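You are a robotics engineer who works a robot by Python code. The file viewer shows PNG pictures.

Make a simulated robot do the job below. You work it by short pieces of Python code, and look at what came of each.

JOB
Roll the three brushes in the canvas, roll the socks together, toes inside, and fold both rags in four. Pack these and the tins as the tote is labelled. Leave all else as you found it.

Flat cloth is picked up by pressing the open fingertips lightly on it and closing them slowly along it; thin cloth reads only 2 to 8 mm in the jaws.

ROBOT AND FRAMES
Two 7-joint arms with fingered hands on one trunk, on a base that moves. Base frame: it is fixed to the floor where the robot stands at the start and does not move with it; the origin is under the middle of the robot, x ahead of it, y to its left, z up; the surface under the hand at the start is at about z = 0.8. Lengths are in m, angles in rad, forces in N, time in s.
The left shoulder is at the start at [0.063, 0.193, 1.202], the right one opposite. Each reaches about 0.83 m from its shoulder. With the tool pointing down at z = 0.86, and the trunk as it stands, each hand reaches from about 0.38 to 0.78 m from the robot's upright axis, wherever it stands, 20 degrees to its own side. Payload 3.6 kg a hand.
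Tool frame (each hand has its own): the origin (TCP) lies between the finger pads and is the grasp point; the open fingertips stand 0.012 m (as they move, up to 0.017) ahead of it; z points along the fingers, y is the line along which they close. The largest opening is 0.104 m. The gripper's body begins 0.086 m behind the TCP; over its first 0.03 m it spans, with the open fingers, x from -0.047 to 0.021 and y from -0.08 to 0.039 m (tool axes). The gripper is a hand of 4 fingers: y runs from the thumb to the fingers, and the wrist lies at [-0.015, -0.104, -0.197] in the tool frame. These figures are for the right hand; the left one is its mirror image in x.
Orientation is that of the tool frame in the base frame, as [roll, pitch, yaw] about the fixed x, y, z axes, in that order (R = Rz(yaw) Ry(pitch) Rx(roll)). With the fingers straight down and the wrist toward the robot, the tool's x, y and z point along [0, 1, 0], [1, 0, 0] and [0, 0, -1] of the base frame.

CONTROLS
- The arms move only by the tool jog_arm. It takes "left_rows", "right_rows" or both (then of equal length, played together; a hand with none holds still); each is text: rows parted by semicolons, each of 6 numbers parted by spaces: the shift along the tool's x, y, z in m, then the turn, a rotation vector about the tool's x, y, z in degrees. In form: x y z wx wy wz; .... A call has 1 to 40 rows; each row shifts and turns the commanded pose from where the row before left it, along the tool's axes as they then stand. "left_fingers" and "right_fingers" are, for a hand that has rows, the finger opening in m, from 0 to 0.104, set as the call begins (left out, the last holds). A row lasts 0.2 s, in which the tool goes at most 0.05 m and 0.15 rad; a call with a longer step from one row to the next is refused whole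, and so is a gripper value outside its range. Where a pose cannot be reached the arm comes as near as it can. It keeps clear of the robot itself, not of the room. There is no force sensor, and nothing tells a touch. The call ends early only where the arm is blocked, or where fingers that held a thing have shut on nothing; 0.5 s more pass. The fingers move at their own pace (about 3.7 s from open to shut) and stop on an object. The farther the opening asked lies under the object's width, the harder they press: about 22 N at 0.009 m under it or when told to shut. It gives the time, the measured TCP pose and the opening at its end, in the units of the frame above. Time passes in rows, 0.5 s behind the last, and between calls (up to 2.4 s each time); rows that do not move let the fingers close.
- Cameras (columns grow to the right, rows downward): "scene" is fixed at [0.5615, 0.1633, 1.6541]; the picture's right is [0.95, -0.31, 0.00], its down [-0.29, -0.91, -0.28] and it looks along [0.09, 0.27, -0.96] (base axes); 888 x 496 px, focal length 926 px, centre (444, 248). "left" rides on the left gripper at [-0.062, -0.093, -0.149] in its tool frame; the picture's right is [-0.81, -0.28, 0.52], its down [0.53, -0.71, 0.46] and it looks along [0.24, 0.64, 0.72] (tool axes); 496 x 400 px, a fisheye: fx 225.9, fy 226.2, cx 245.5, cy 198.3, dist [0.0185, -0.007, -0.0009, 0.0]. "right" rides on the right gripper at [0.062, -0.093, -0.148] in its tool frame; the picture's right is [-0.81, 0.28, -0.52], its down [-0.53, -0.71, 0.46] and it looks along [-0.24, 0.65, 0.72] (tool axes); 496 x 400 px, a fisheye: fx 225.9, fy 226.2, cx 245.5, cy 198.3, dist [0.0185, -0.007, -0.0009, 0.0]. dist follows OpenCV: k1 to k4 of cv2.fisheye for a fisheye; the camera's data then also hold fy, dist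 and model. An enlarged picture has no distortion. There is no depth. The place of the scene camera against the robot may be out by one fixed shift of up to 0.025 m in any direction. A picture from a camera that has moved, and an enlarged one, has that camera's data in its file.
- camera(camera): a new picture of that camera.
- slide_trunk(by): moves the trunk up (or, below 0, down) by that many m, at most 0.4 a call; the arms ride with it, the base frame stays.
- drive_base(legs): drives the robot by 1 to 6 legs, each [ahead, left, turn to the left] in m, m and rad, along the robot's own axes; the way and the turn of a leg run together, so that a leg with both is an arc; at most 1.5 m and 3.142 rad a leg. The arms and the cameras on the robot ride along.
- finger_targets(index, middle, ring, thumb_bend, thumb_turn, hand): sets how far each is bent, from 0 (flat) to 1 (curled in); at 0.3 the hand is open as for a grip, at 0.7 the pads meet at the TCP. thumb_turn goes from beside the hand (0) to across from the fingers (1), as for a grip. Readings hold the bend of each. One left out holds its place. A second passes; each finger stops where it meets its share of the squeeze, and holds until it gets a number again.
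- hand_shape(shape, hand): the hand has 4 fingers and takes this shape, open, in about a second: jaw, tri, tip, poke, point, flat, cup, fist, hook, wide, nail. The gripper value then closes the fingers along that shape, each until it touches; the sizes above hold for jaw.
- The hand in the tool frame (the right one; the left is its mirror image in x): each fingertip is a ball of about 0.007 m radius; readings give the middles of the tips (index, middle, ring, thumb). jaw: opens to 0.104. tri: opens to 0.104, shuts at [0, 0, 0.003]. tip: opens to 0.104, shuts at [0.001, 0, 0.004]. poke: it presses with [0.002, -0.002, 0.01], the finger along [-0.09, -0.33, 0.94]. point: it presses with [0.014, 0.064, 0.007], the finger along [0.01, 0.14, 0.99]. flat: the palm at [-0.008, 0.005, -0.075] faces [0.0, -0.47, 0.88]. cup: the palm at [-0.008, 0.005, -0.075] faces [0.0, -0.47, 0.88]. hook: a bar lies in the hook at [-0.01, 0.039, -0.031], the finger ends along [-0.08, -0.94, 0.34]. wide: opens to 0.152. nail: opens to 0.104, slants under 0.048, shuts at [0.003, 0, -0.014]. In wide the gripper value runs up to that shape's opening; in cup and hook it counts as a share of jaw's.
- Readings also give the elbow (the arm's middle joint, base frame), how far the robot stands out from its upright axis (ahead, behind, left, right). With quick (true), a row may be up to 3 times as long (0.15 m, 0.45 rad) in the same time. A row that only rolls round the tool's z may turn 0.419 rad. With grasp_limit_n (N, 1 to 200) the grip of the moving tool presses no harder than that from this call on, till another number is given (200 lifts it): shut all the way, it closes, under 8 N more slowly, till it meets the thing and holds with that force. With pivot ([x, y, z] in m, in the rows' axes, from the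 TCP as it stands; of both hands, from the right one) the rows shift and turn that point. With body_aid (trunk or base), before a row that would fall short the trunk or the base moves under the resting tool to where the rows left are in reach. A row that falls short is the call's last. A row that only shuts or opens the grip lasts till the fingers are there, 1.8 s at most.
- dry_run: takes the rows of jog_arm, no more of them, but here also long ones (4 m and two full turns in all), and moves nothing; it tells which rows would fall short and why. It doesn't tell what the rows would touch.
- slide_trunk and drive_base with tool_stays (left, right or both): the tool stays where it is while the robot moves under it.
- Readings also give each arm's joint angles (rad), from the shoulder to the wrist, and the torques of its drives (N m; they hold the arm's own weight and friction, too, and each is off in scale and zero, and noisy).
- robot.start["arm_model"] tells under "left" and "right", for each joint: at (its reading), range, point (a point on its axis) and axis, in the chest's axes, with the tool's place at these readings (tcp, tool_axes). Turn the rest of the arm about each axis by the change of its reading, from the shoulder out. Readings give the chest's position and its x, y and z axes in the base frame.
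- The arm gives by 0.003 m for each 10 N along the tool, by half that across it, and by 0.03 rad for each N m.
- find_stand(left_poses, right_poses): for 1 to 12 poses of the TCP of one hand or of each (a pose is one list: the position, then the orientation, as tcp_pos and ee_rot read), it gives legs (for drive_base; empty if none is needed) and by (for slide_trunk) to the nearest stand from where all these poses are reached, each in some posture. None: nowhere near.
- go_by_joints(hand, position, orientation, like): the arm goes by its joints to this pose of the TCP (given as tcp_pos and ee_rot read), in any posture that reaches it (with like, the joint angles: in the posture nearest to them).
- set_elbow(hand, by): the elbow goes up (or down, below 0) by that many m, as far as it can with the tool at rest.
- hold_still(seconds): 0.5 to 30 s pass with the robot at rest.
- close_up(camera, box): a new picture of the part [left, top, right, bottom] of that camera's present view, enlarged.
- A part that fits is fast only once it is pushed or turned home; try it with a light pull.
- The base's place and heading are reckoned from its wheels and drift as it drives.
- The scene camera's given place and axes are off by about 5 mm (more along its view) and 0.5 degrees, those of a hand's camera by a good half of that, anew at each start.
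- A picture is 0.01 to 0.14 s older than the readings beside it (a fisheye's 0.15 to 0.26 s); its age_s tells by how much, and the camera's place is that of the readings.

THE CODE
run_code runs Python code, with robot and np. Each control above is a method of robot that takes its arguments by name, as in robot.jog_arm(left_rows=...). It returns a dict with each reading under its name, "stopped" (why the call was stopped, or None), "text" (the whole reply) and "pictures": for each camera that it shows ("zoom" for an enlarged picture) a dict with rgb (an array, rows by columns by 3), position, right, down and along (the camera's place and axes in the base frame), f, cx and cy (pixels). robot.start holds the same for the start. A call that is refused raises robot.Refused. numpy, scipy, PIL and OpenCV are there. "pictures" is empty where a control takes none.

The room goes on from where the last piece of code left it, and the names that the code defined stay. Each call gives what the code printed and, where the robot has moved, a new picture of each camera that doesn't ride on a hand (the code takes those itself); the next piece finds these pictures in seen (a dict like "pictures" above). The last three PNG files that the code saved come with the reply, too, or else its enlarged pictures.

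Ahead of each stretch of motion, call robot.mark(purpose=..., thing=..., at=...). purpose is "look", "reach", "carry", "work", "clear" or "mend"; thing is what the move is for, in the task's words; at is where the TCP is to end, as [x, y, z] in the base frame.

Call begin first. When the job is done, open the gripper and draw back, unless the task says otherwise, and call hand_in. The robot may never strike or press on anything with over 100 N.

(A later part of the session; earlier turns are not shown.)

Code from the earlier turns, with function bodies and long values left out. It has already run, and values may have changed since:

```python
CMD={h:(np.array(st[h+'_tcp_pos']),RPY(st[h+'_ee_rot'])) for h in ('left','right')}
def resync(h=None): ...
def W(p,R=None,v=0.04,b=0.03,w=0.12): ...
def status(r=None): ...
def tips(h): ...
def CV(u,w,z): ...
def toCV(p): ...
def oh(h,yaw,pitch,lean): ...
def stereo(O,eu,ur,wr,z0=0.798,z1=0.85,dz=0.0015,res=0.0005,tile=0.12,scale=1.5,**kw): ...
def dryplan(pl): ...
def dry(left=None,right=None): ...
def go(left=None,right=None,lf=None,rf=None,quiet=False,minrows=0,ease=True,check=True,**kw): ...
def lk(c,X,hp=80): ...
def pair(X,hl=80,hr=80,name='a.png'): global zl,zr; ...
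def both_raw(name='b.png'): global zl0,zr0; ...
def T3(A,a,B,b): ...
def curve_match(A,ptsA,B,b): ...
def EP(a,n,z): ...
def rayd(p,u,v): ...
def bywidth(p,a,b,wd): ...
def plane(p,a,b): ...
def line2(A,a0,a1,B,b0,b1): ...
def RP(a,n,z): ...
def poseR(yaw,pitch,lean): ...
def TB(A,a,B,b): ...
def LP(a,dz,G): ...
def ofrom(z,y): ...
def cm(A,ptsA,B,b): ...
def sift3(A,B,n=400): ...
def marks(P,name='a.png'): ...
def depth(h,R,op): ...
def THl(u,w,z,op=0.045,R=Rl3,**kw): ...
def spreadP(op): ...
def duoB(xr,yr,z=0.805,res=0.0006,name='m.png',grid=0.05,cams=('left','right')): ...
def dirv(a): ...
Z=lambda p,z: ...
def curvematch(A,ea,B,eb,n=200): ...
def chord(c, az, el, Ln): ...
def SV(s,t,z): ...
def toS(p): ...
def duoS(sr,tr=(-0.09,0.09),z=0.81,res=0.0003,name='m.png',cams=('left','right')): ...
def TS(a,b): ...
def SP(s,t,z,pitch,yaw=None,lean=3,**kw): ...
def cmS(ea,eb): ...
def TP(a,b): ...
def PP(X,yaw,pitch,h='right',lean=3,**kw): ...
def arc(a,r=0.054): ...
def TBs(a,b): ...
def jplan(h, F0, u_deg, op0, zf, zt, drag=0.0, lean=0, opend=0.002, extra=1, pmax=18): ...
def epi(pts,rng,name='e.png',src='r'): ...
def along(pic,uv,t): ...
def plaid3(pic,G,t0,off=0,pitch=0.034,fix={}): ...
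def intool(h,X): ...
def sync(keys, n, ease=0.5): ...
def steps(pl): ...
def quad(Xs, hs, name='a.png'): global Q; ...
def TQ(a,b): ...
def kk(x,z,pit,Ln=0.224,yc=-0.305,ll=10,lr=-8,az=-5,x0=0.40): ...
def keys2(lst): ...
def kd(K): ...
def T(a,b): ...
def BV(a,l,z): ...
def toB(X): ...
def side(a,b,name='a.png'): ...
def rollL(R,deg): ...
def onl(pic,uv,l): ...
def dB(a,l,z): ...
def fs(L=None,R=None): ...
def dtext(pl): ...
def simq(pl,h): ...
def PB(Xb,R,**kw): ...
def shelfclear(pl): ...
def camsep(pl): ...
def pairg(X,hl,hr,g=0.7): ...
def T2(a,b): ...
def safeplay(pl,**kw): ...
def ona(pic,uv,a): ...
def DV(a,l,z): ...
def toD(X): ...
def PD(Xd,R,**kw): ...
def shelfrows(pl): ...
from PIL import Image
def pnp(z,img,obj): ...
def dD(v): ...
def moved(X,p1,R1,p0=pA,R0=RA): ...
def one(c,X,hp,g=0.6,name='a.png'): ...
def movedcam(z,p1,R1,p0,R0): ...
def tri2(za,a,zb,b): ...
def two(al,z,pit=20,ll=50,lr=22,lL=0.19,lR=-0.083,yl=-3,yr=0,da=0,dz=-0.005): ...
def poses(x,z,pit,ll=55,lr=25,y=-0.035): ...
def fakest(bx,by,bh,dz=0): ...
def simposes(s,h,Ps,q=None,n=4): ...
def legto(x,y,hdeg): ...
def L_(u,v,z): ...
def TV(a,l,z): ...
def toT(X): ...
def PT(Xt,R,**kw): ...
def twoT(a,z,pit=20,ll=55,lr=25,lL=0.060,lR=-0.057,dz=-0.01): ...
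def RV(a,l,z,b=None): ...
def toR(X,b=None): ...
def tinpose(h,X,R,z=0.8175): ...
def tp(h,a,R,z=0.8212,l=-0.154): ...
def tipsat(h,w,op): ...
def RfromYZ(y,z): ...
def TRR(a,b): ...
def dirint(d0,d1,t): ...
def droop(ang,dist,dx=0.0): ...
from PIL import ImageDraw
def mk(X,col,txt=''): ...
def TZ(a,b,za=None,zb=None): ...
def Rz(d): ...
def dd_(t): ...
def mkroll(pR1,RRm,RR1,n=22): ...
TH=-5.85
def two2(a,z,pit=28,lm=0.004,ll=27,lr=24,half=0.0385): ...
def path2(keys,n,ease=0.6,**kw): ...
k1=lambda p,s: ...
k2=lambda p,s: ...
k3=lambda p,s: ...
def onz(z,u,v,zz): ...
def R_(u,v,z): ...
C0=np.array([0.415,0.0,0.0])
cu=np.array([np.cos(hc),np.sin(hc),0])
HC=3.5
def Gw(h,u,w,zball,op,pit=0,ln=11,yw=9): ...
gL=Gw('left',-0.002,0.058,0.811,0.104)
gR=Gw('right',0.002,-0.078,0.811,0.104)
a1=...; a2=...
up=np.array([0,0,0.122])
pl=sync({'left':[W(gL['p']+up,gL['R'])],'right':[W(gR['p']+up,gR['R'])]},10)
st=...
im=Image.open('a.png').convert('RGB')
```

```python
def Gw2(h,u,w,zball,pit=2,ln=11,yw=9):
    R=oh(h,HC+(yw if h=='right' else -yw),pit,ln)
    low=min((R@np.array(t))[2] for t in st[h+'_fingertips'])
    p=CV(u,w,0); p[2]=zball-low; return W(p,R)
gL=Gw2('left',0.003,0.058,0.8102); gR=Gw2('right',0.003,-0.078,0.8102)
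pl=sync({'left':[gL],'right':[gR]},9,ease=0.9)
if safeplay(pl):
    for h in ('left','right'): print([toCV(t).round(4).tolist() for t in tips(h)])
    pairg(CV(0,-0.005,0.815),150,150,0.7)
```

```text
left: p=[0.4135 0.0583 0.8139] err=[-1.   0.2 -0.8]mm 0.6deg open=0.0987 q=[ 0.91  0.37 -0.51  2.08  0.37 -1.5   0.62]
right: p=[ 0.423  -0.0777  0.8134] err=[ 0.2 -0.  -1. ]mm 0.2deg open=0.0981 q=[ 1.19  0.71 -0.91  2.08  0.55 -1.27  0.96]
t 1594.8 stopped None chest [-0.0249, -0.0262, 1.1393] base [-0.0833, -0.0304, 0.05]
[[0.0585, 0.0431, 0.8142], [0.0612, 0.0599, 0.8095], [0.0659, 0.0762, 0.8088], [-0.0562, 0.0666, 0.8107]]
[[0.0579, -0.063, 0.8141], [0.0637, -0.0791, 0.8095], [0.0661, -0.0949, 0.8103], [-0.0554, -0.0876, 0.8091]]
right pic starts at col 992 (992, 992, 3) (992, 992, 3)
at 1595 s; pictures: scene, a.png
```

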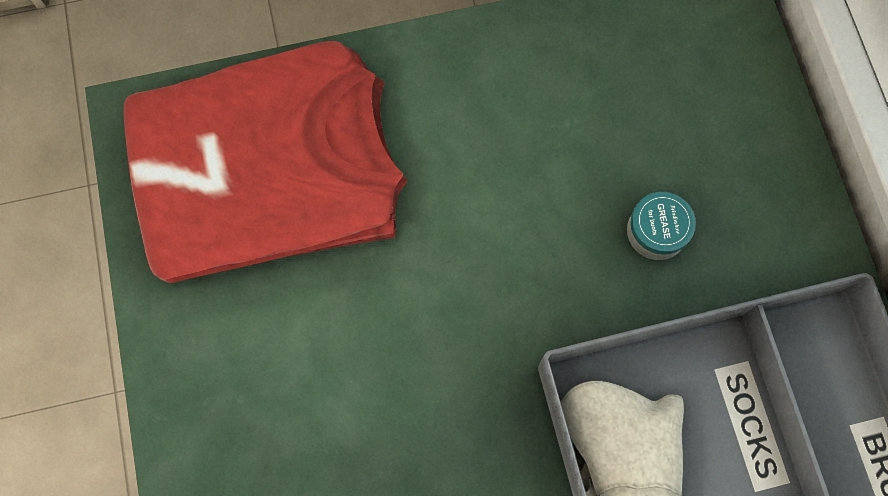

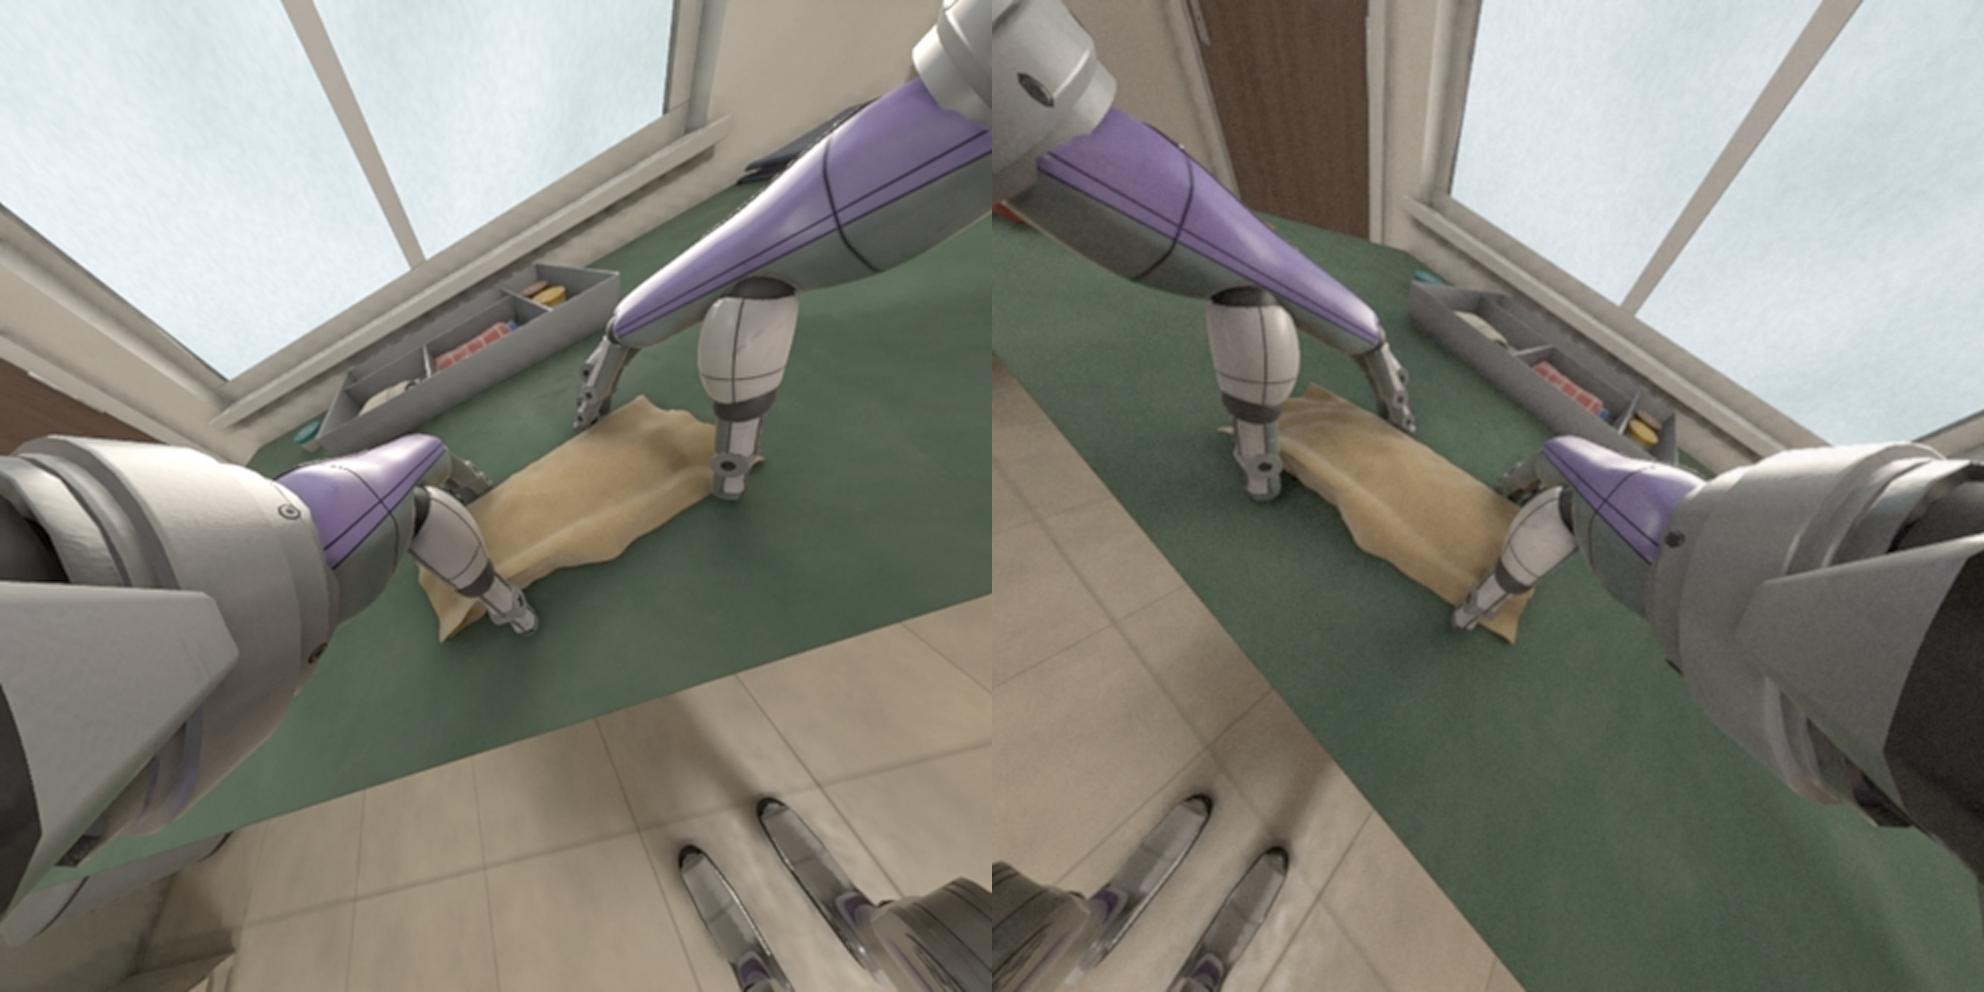

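```python
sh=0.008*cu+np.array([0,0,0.0012])
robot.mark(purpose='work',thing='canvas roll with the brushes',at=(gL['p']+sh).tolist())
pl=sync({'left':[W(gL['p']+sh,gL['R'])],'right':[W(gR['p']+sh,gR['R'])]},10,ease=0.2)
if safeplay(pl,lf=0.06,rf=0.06,grasp_limit_n=3):
    for h in ('left','right'): print([toCV(t).round(4).tolist() for t in tips(h)])
    pairg(CV(0.005,-0.01,0.815),105,105,0.7)
```

```text
left: p=[0.4221 0.0585 0.815 ] err=[-0.3 -0.1 -0.9]mm 0.6deg open=0.0575 q=[ 0.93  0.36 -0.51  2.05  0.37 -1.49  0.61]
right: p=[ 0.4309 -0.0775  0.814 ] err=[ 0.2 -0.3 -1.6]mm 0.2deg open=0.0571 q=[ 1.21  0.7  -0.91  2.05  0.56 -1.26  0.94]
t 1597.9 stopped None chest [-0.025, -0.0263, 1.1393] base [-0.0833, -0.0304, 0.05]
[[0.0476, 0.045, 0.8133], [0.0501, 0.062, 0.8097], [0.048, 0.079, 0.8109], [-0.0215, 0.0612, 0.8103]]
[[0.0459, -0.0662, 0.8124], [0.0501, -0.0825, 0.8091], [0.0459, -0.1003, 0.8093], [-0.0236, -0.082, 0.8102]]
right pic starts at col 992 (992, 992, 3) (992, 992, 3)
at 1598 s; pictures: scene, a.png
```

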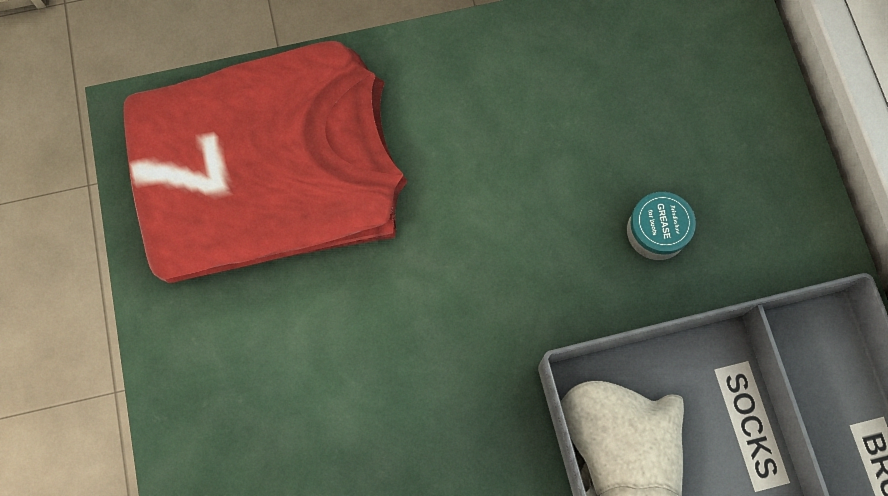

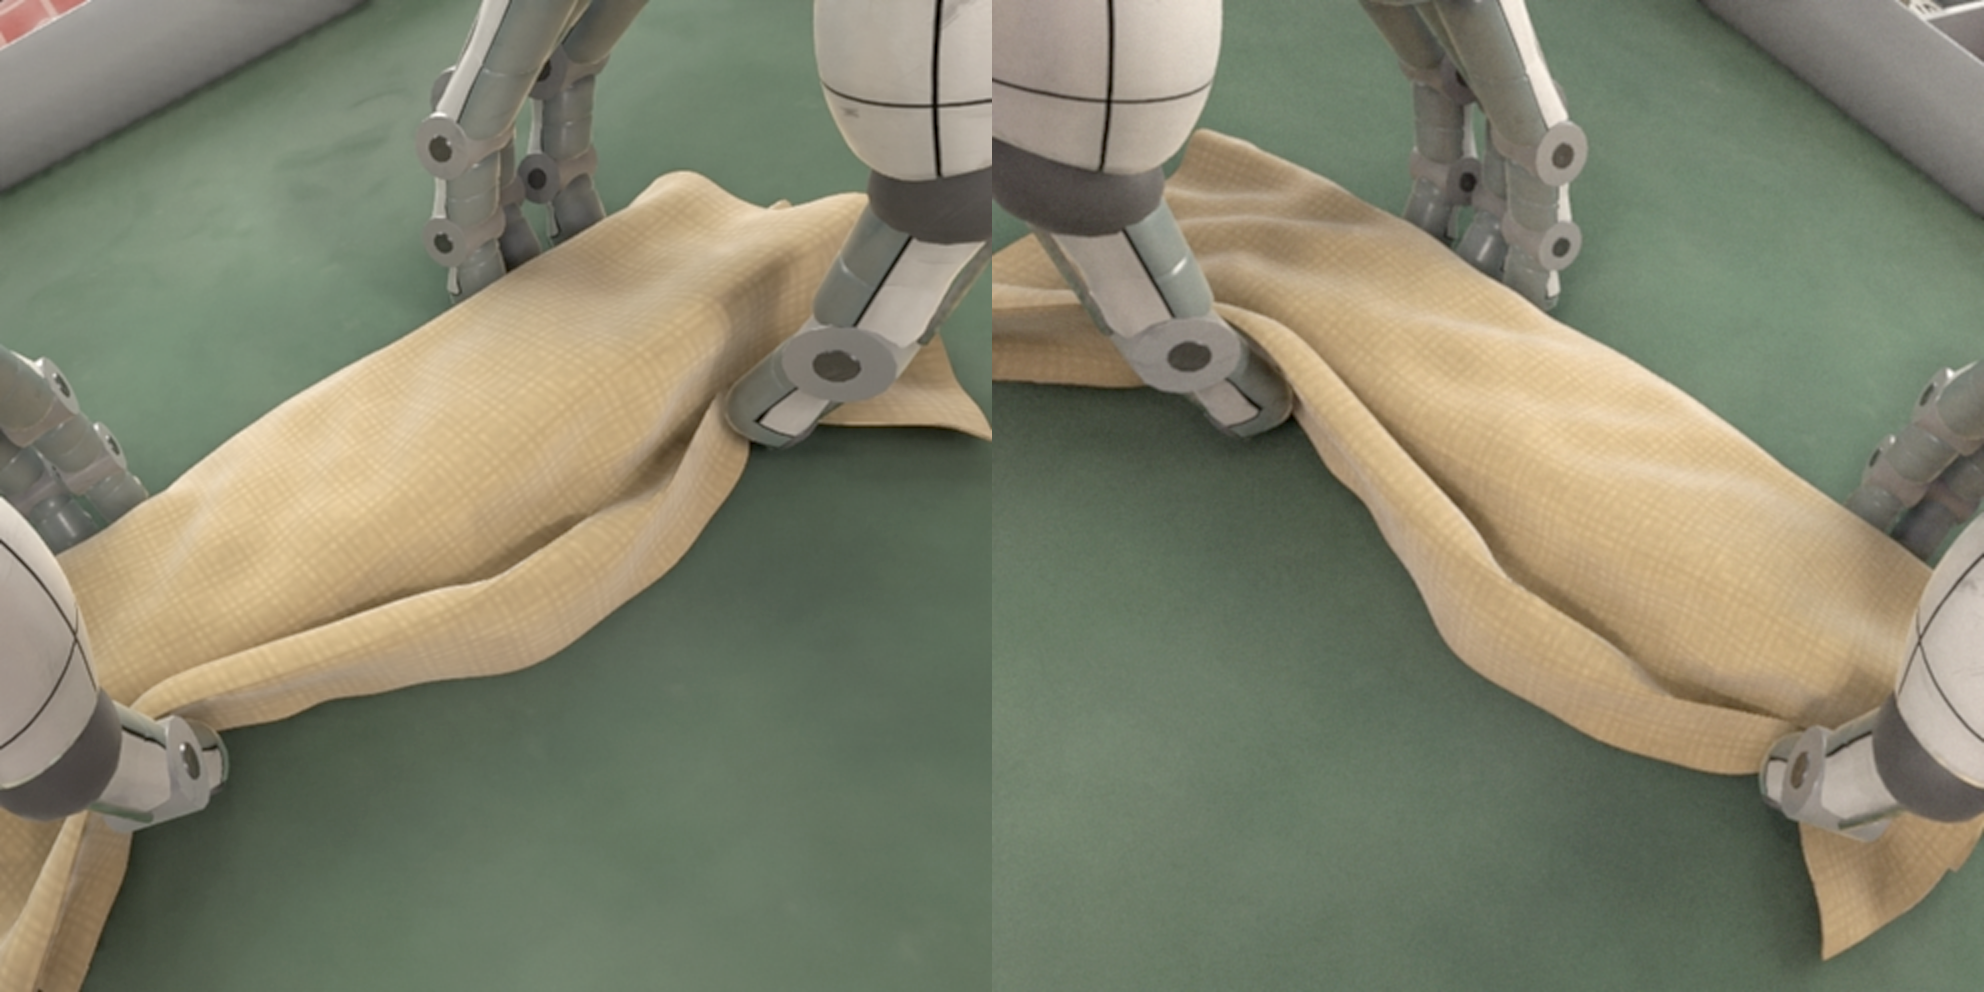

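```python
S=stereo(C0,cu,(-0.06,0.06),(-0.11,0.09),0.798,0.855,0.001,res=0.0005,tile=0.06,scale=2.5,thr=0.4,grid=0.01,stack='v')
ps=robot.start['pictures']['right']
cs=[onz(ps,(u-992)/2,v/2,0.802) for u,v in ((1357,367),(1135,650),(1565,520))]; print(np.round(cs,3),np.linalg.norm(cs[0]-cs[1]))
```

```text
[[ 0.623  0.089  0.802]
 [ 0.347  0.123  0.802]
 [ 0.599 -0.149  0.802]] 0.2781012906315216
at 1598 s; pictures: h.png
```

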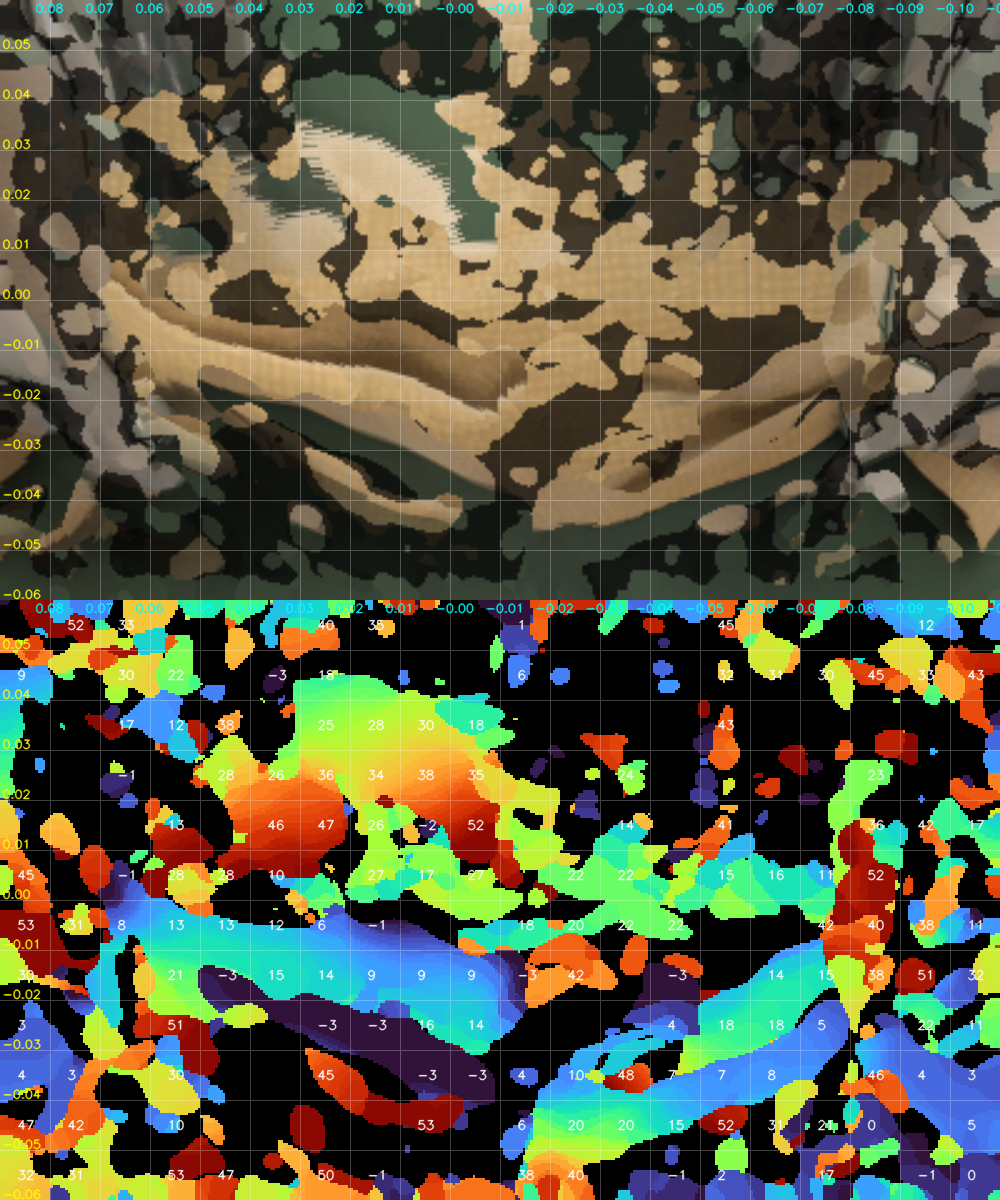

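```python
pL,RL=CMD['left']; pR,RR=CMD['right']
def off2(du,dz,base=None):
    b=base or (pL,pR); return W(b[0]+du*cu+[0,0,dz],RL),W(b[1]+du*cu+[0,0,dz],RR)
def path3(keys,n,ease=0.5,base=None):
    ks=[off2(*k,base=base) for k in keys]; return sync({'left':[k[0] for k in ks],'right':[k[1] for k in ks]},n,ease)
pl=path3([(0.0,0.002),(0.002,0.018),(0.008,0.032)],9)
robot.mark(purpose='mend',thing='canvas roll with the brushes',at=pl['left'][-1][0].tolist())
if safeplay(pl,lf=0.078,rf=0.078):
    for h in ('left','right'): print([toCV(t).round(4).tolist() for t in tips(h)])
    pairg(CV(0.0,-0.01,0.815),100,100,0.7)
```

```text
left: p=[0.43   0.0591 0.8472] err=[-0.4  0.  -0.7]mm 0.6deg open=0.0794 q=[ 1.01  0.35 -0.49  2.06  0.41 -1.58  0.61]
right: p=[ 0.4384 -0.077   0.8462] err=[-0.3 -0.3 -1.4]mm 0.2deg open=0.0771 q=[ 1.27  0.69 -0.87  2.06  0.63 -1.33  0.93]
t 1600.9 stopped None chest [-0.025, -0.0263, 1.1393] base [-0.0833, -0.0304, 0.05]
[[0.0631, 0.0445, 0.845], [0.0655, 0.0608, 0.8429], [0.0684, 0.0782, 0.842], [-0.0279, 0.0644, 0.8437]]
[[0.0629, -0.0643, 0.8451], [0.0665, -0.0811, 0.8418], [0.069, -0.0978, 0.8435], [-0.0278, -0.085, 0.8413]]
right pic starts at col 992 (992, 992, 3) (992, 992, 3)
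at 1601 s; pictures: scene, a.png
```

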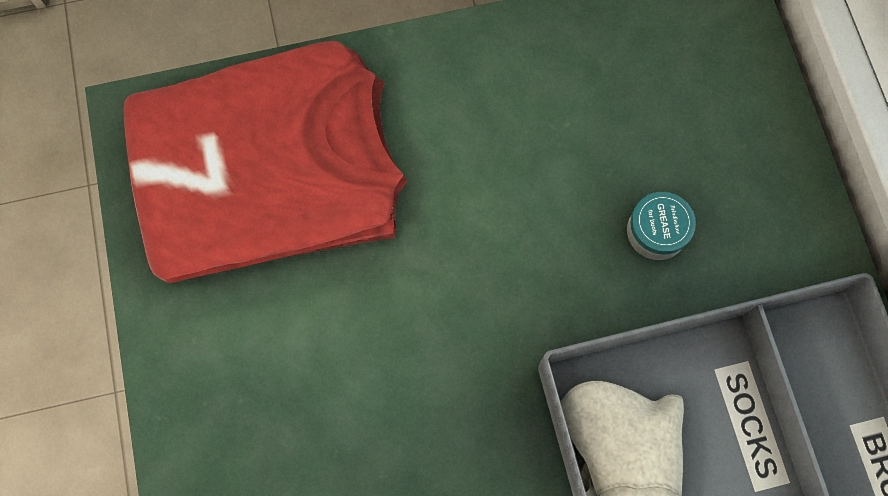

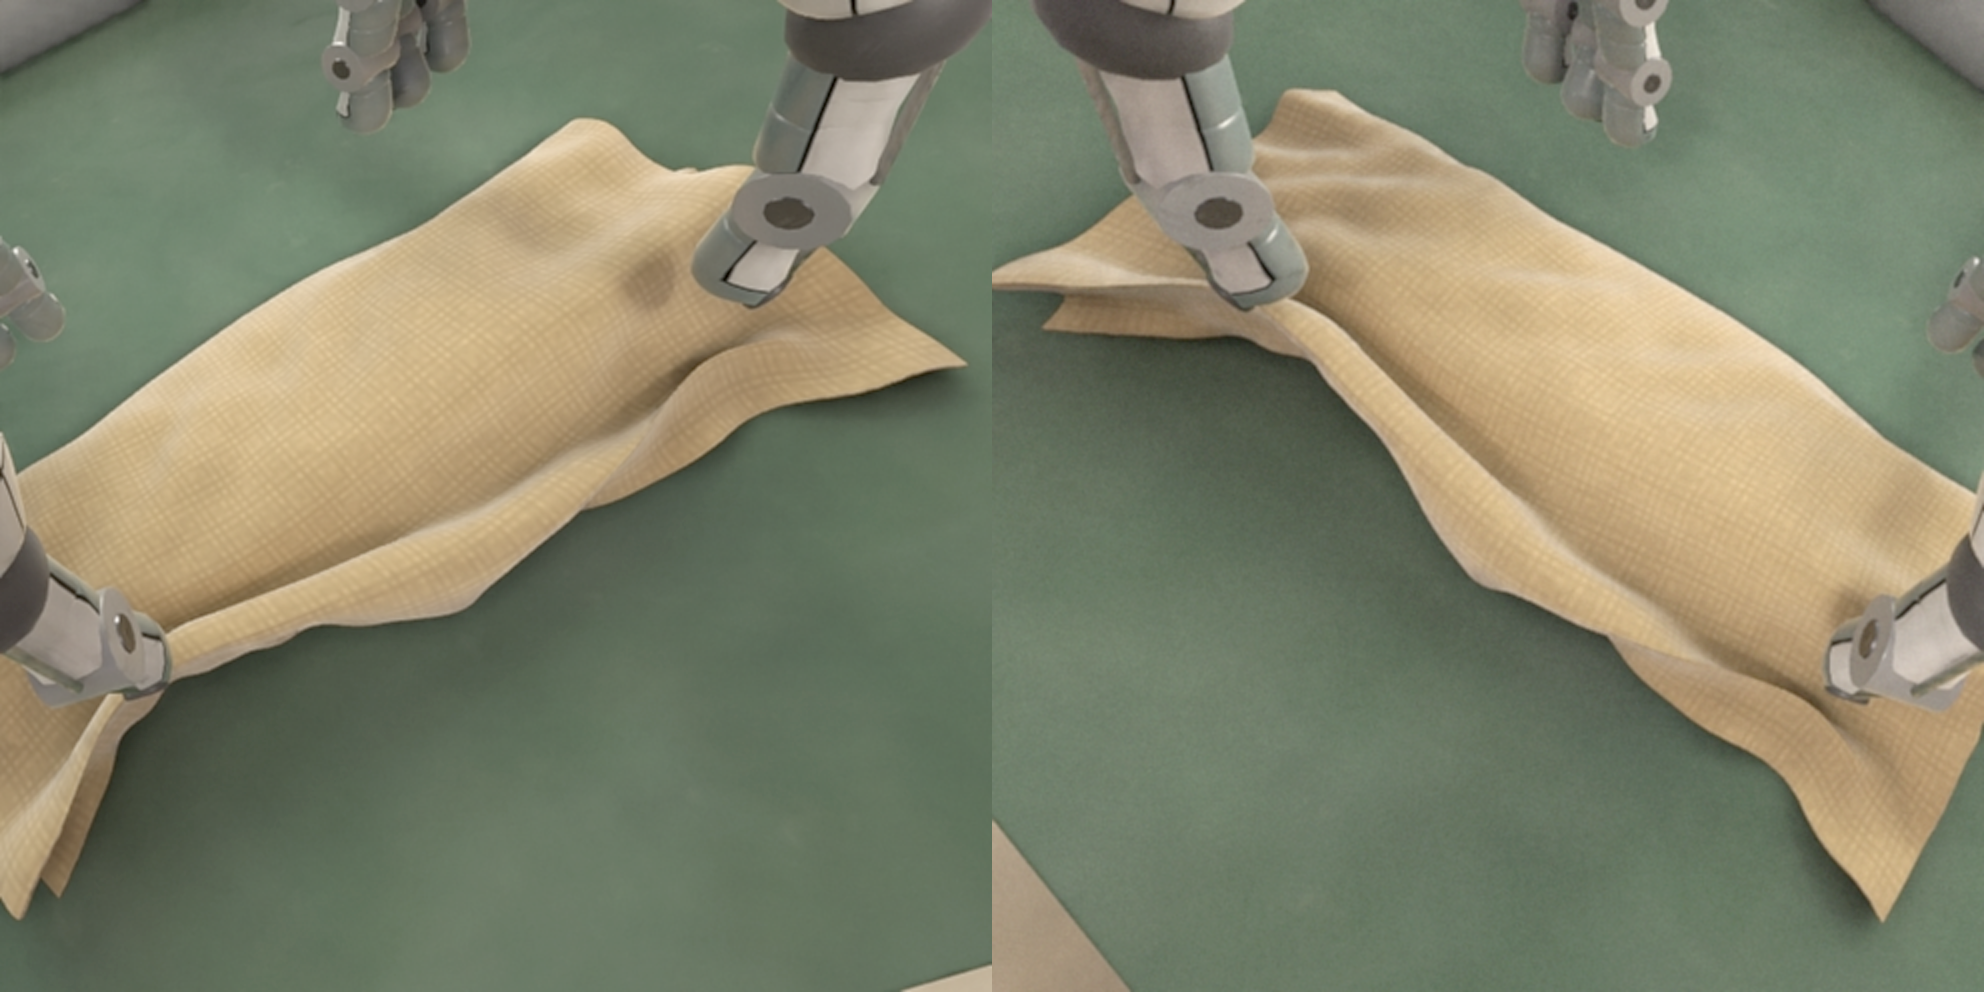

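```python
S=stereo(C0,cu,(-0.06,0.06),(-0.125,0.125),0.798,0.845,0.0007,res=0.0004,tile=0.06,scale=2,thr=0.35,grid=0.01,stack='v')
for nm,a,b in [('L ridge end',(20,917),(993,283)),('L corner',(60,895),(1043,328)),('R corner',(967,365),(1884,920)),('bump',(465,605),(1478,582)),('notch',(583,510),(1610,635))]:
    X,e=TBs(a,b); print(nm,toCV(X).round(4),e)
```

```text
L ridge end [-0.0517  0.1149  0.815 ] [0.0004 0.0004]
L corner [-0.0509  0.1092  0.8031] [0.0001 0.0001]
R corner [-0.0573 -0.1233  0.8037] [0.0002 0.0002]
bump [-0.0451 -0.0045  0.8012] [0.0002 0.0002]
notch [-0.0421 -0.0376  0.8093] [0.0008 0.0008]
at 1601 s; pictures: h.png
```

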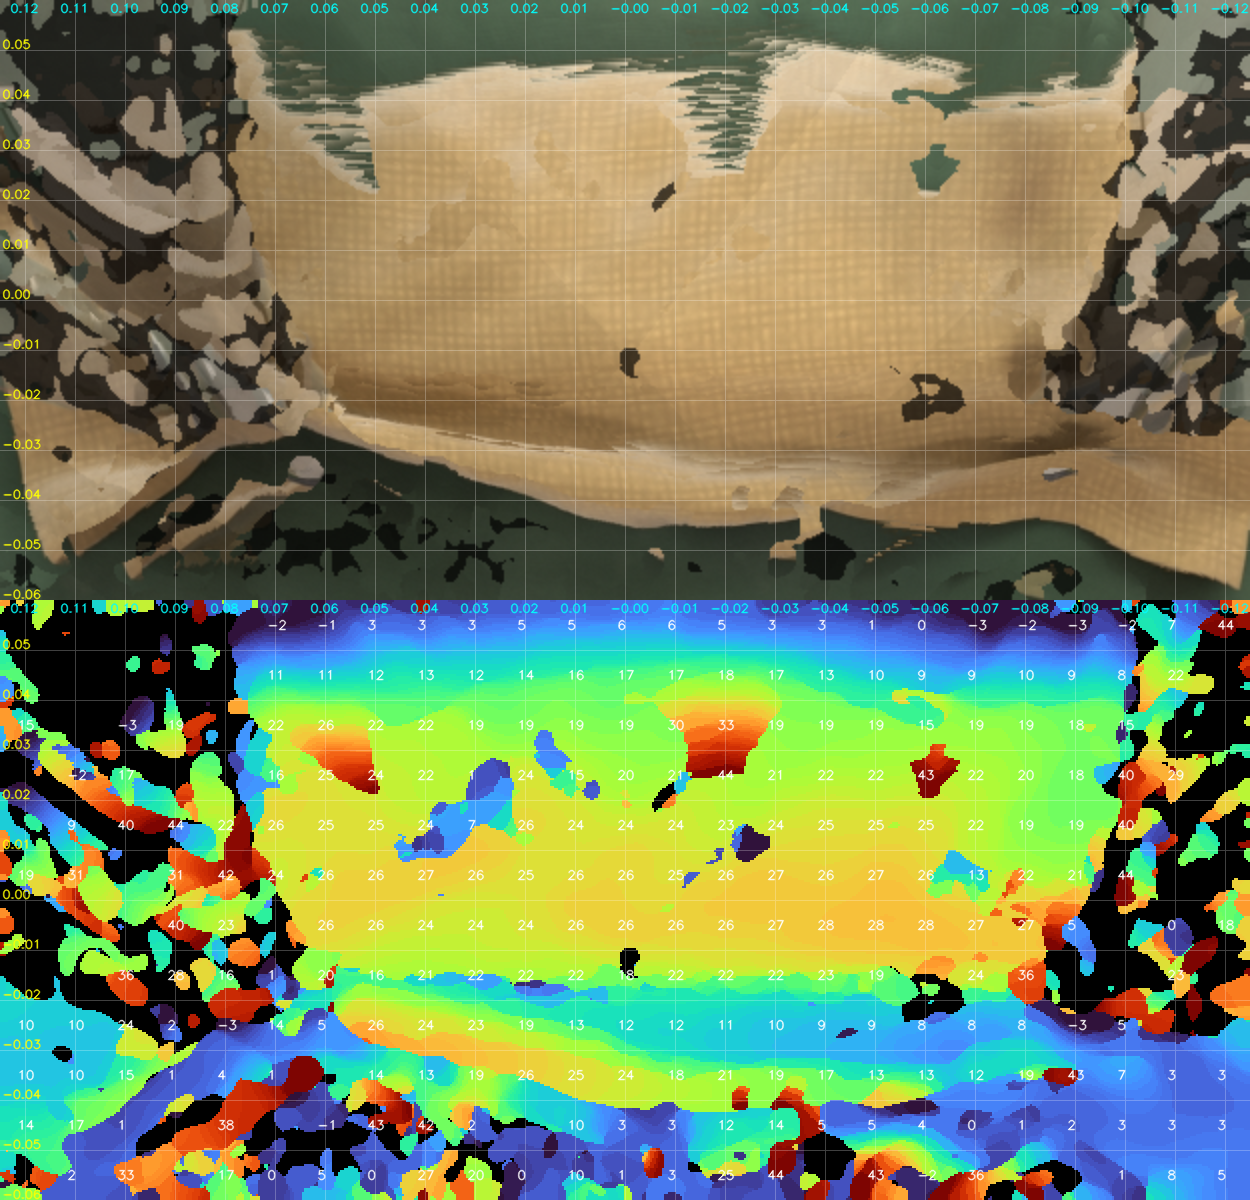

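```python
def Tw(h,u,w,z,op=0.102,pit=5,ln=11,yw=9):
    R=oh(h,HC+(yw if h=='right' else -yw),pit,ln)
    return W(CV(u,w,z)-R@np.array([0,-(op/2+0.0075),0.0025]),R)
def thumbs(keys,n,ease=0.4,wl=0.058,wr=-0.08,**kw):
    return sync({'left':[Tw('left',k[0],wl,k[2],**kw) for k in keys],'right':[Tw('right',k[1],wr,k[2],**kw) for k in keys]},n,ease)
pl1=thumbs([(-0.015,-0.020,0.840)],5)
robot.mark(purpose='work',thing='canvas roll with the brushes',at=Tw('left',-0.058,0.058,0.811)['p'].tolist())
print(camsep(pl1))
if safeplay(pl1,lf=0.104,rf=0.104):
    pl=thumbs([(-0.018,-0.023,0.827),(-0.031,-0.030,0.8145),(-0.042,-0.040,0.8115),(-0.058,-0.056,0.8112)],16)
    if safeplay(pl):
        for h in ('left','right'): print([toCV(t).round(4).tolist() for t in tips(h)])
        pairg(CV(-0.01,-0.01,0.815),110,110,0.7)
```

```text
0.08995042152643709
left: p=[0.4543 0.0516 0.8471] err=[-0.  -0.3 -0.4]mm 0.5deg open=0.0991 q=[ 1.03  0.32 -0.51  1.99  0.37 -1.5   0.59]
right: p=[ 0.4569 -0.0691  0.8466] err=[ 0.2 -0.1 -0.9]mm 0.1deg open=0.0979 q=[ 1.29  0.66 -0.9   2.02  0.58 -1.28  0.93]
t 1602.4 stopped None chest [-0.0249, -0.0263, 1.1393] base [-0.0833, -0.0304, 0.05]
left: p=[0.411  0.0493 0.8181] err=[-0.4  0.  -0.6]mm 0.5deg open=0.0991 q=[ 0.88  0.36 -0.53  2.12  0.3  -1.47  0.63]
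right: p=[ 0.4212 -0.0714  0.8179] err=[ 0.4 -0.2 -0.8]mm 0.1deg open=0.0979 q=[ 1.17  0.71 -0.91  2.12  0.48 -1.26  0.99]
t 1606.2 stopped None chest [-0.0249, -0.0263, 1.1393] base [-0.0833, -0.0304, 0.05]
[[0.0544, 0.0347, 0.8201], [0.0588, 0.0516, 0.817], [0.0619, 0.068, 0.8179], [-0.0594, 0.0582, 0.8127]]
[[0.0555, -0.0566, 0.82], [0.0617, -0.0718, 0.8176], [0.0642, -0.0889, 0.8178], [-0.0558, -0.0802, 0.8111]]
right pic starts at col 992 (992, 992, 3) (992, 992, 3)
at 1607 s; pictures: scene, a.png
```

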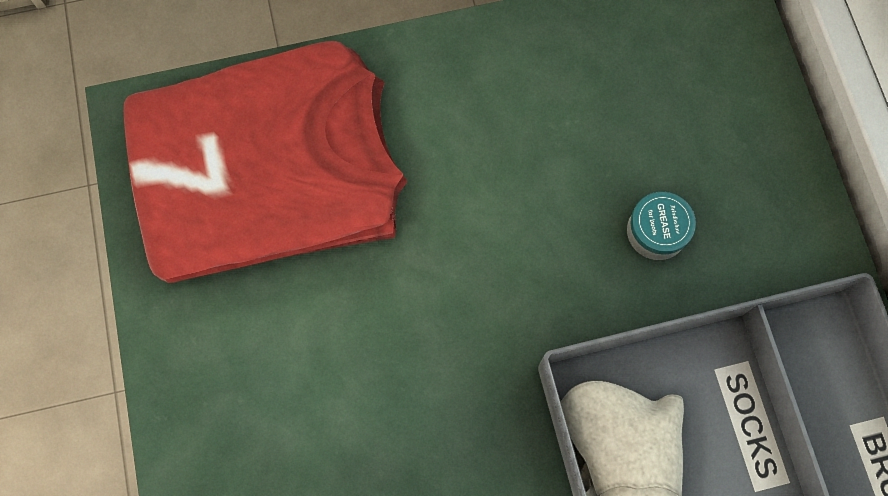

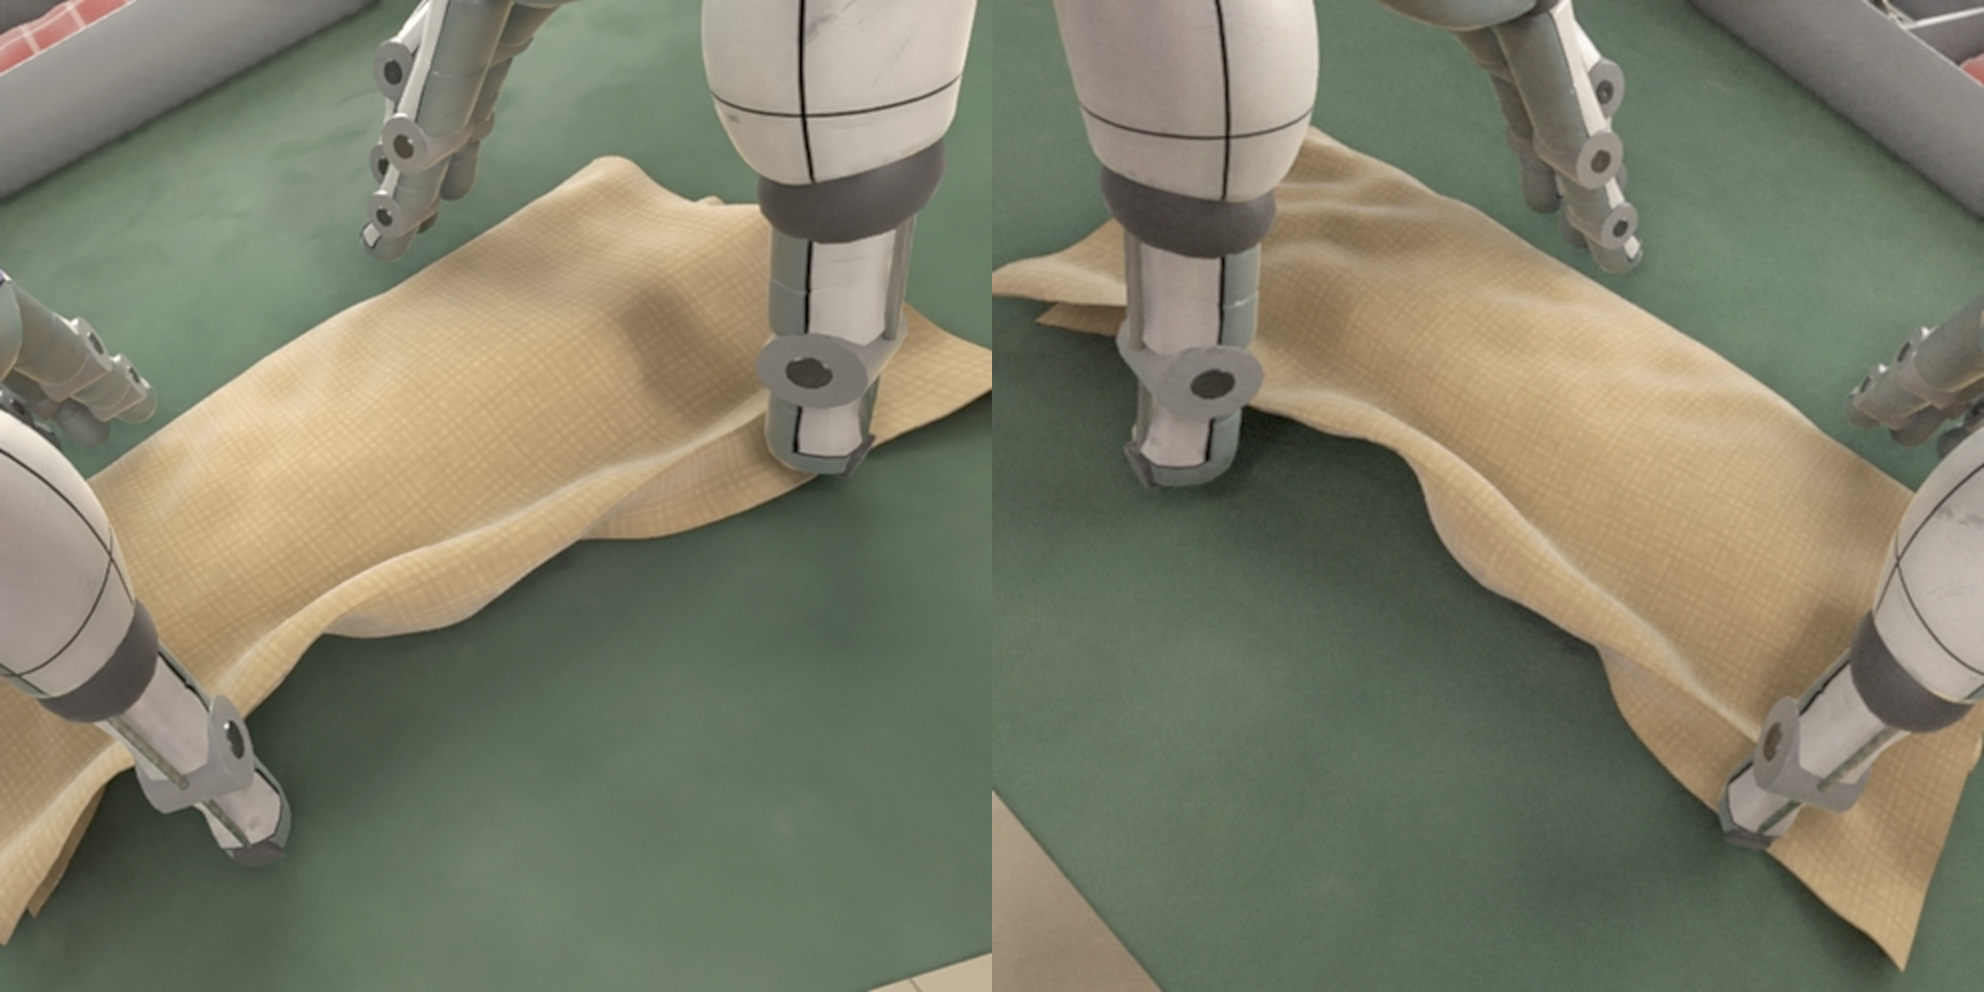

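```python
pl=thumbs([(-0.056,-0.054,0.828),(-0.040,-0.040,0.838),(-0.022,-0.022,0.838)],9)
if safeplay(pl):
    S=stereo(C0,cu,(-0.07,0.06),(-0.125,0.125),0.798,0.845,0.0007,res=0.0004,tile=0.06,scale=2,thr=0.35,grid=0.01,stack='v')
    pairg(CV(-0.01,-0.01,0.815),105,105,0.7)
```

```text
left: p=[0.4475 0.0512 0.8449] err=[ 0.2 -0.3 -0.6]mm 0.5deg open=0.0991 q=[ 1.01  0.32 -0.51  2.02  0.36 -1.51  0.59]
right: p=[ 0.4545 -0.0697  0.8443] err=[-0.2 -0.6 -1.2]mm 0.1deg open=0.0979 q=[ 1.28  0.67 -0.9   2.02  0.57 -1.28  0.93]
t 1611.3 stopped None chest [-0.0249, -0.0263, 1.1394] base [-0.0833, -0.0304, 0.05]
right pic starts at col 992 (992, 992, 3) (992, 992, 3)
at 1617 s; pictures: scene, h.png, a.png
```

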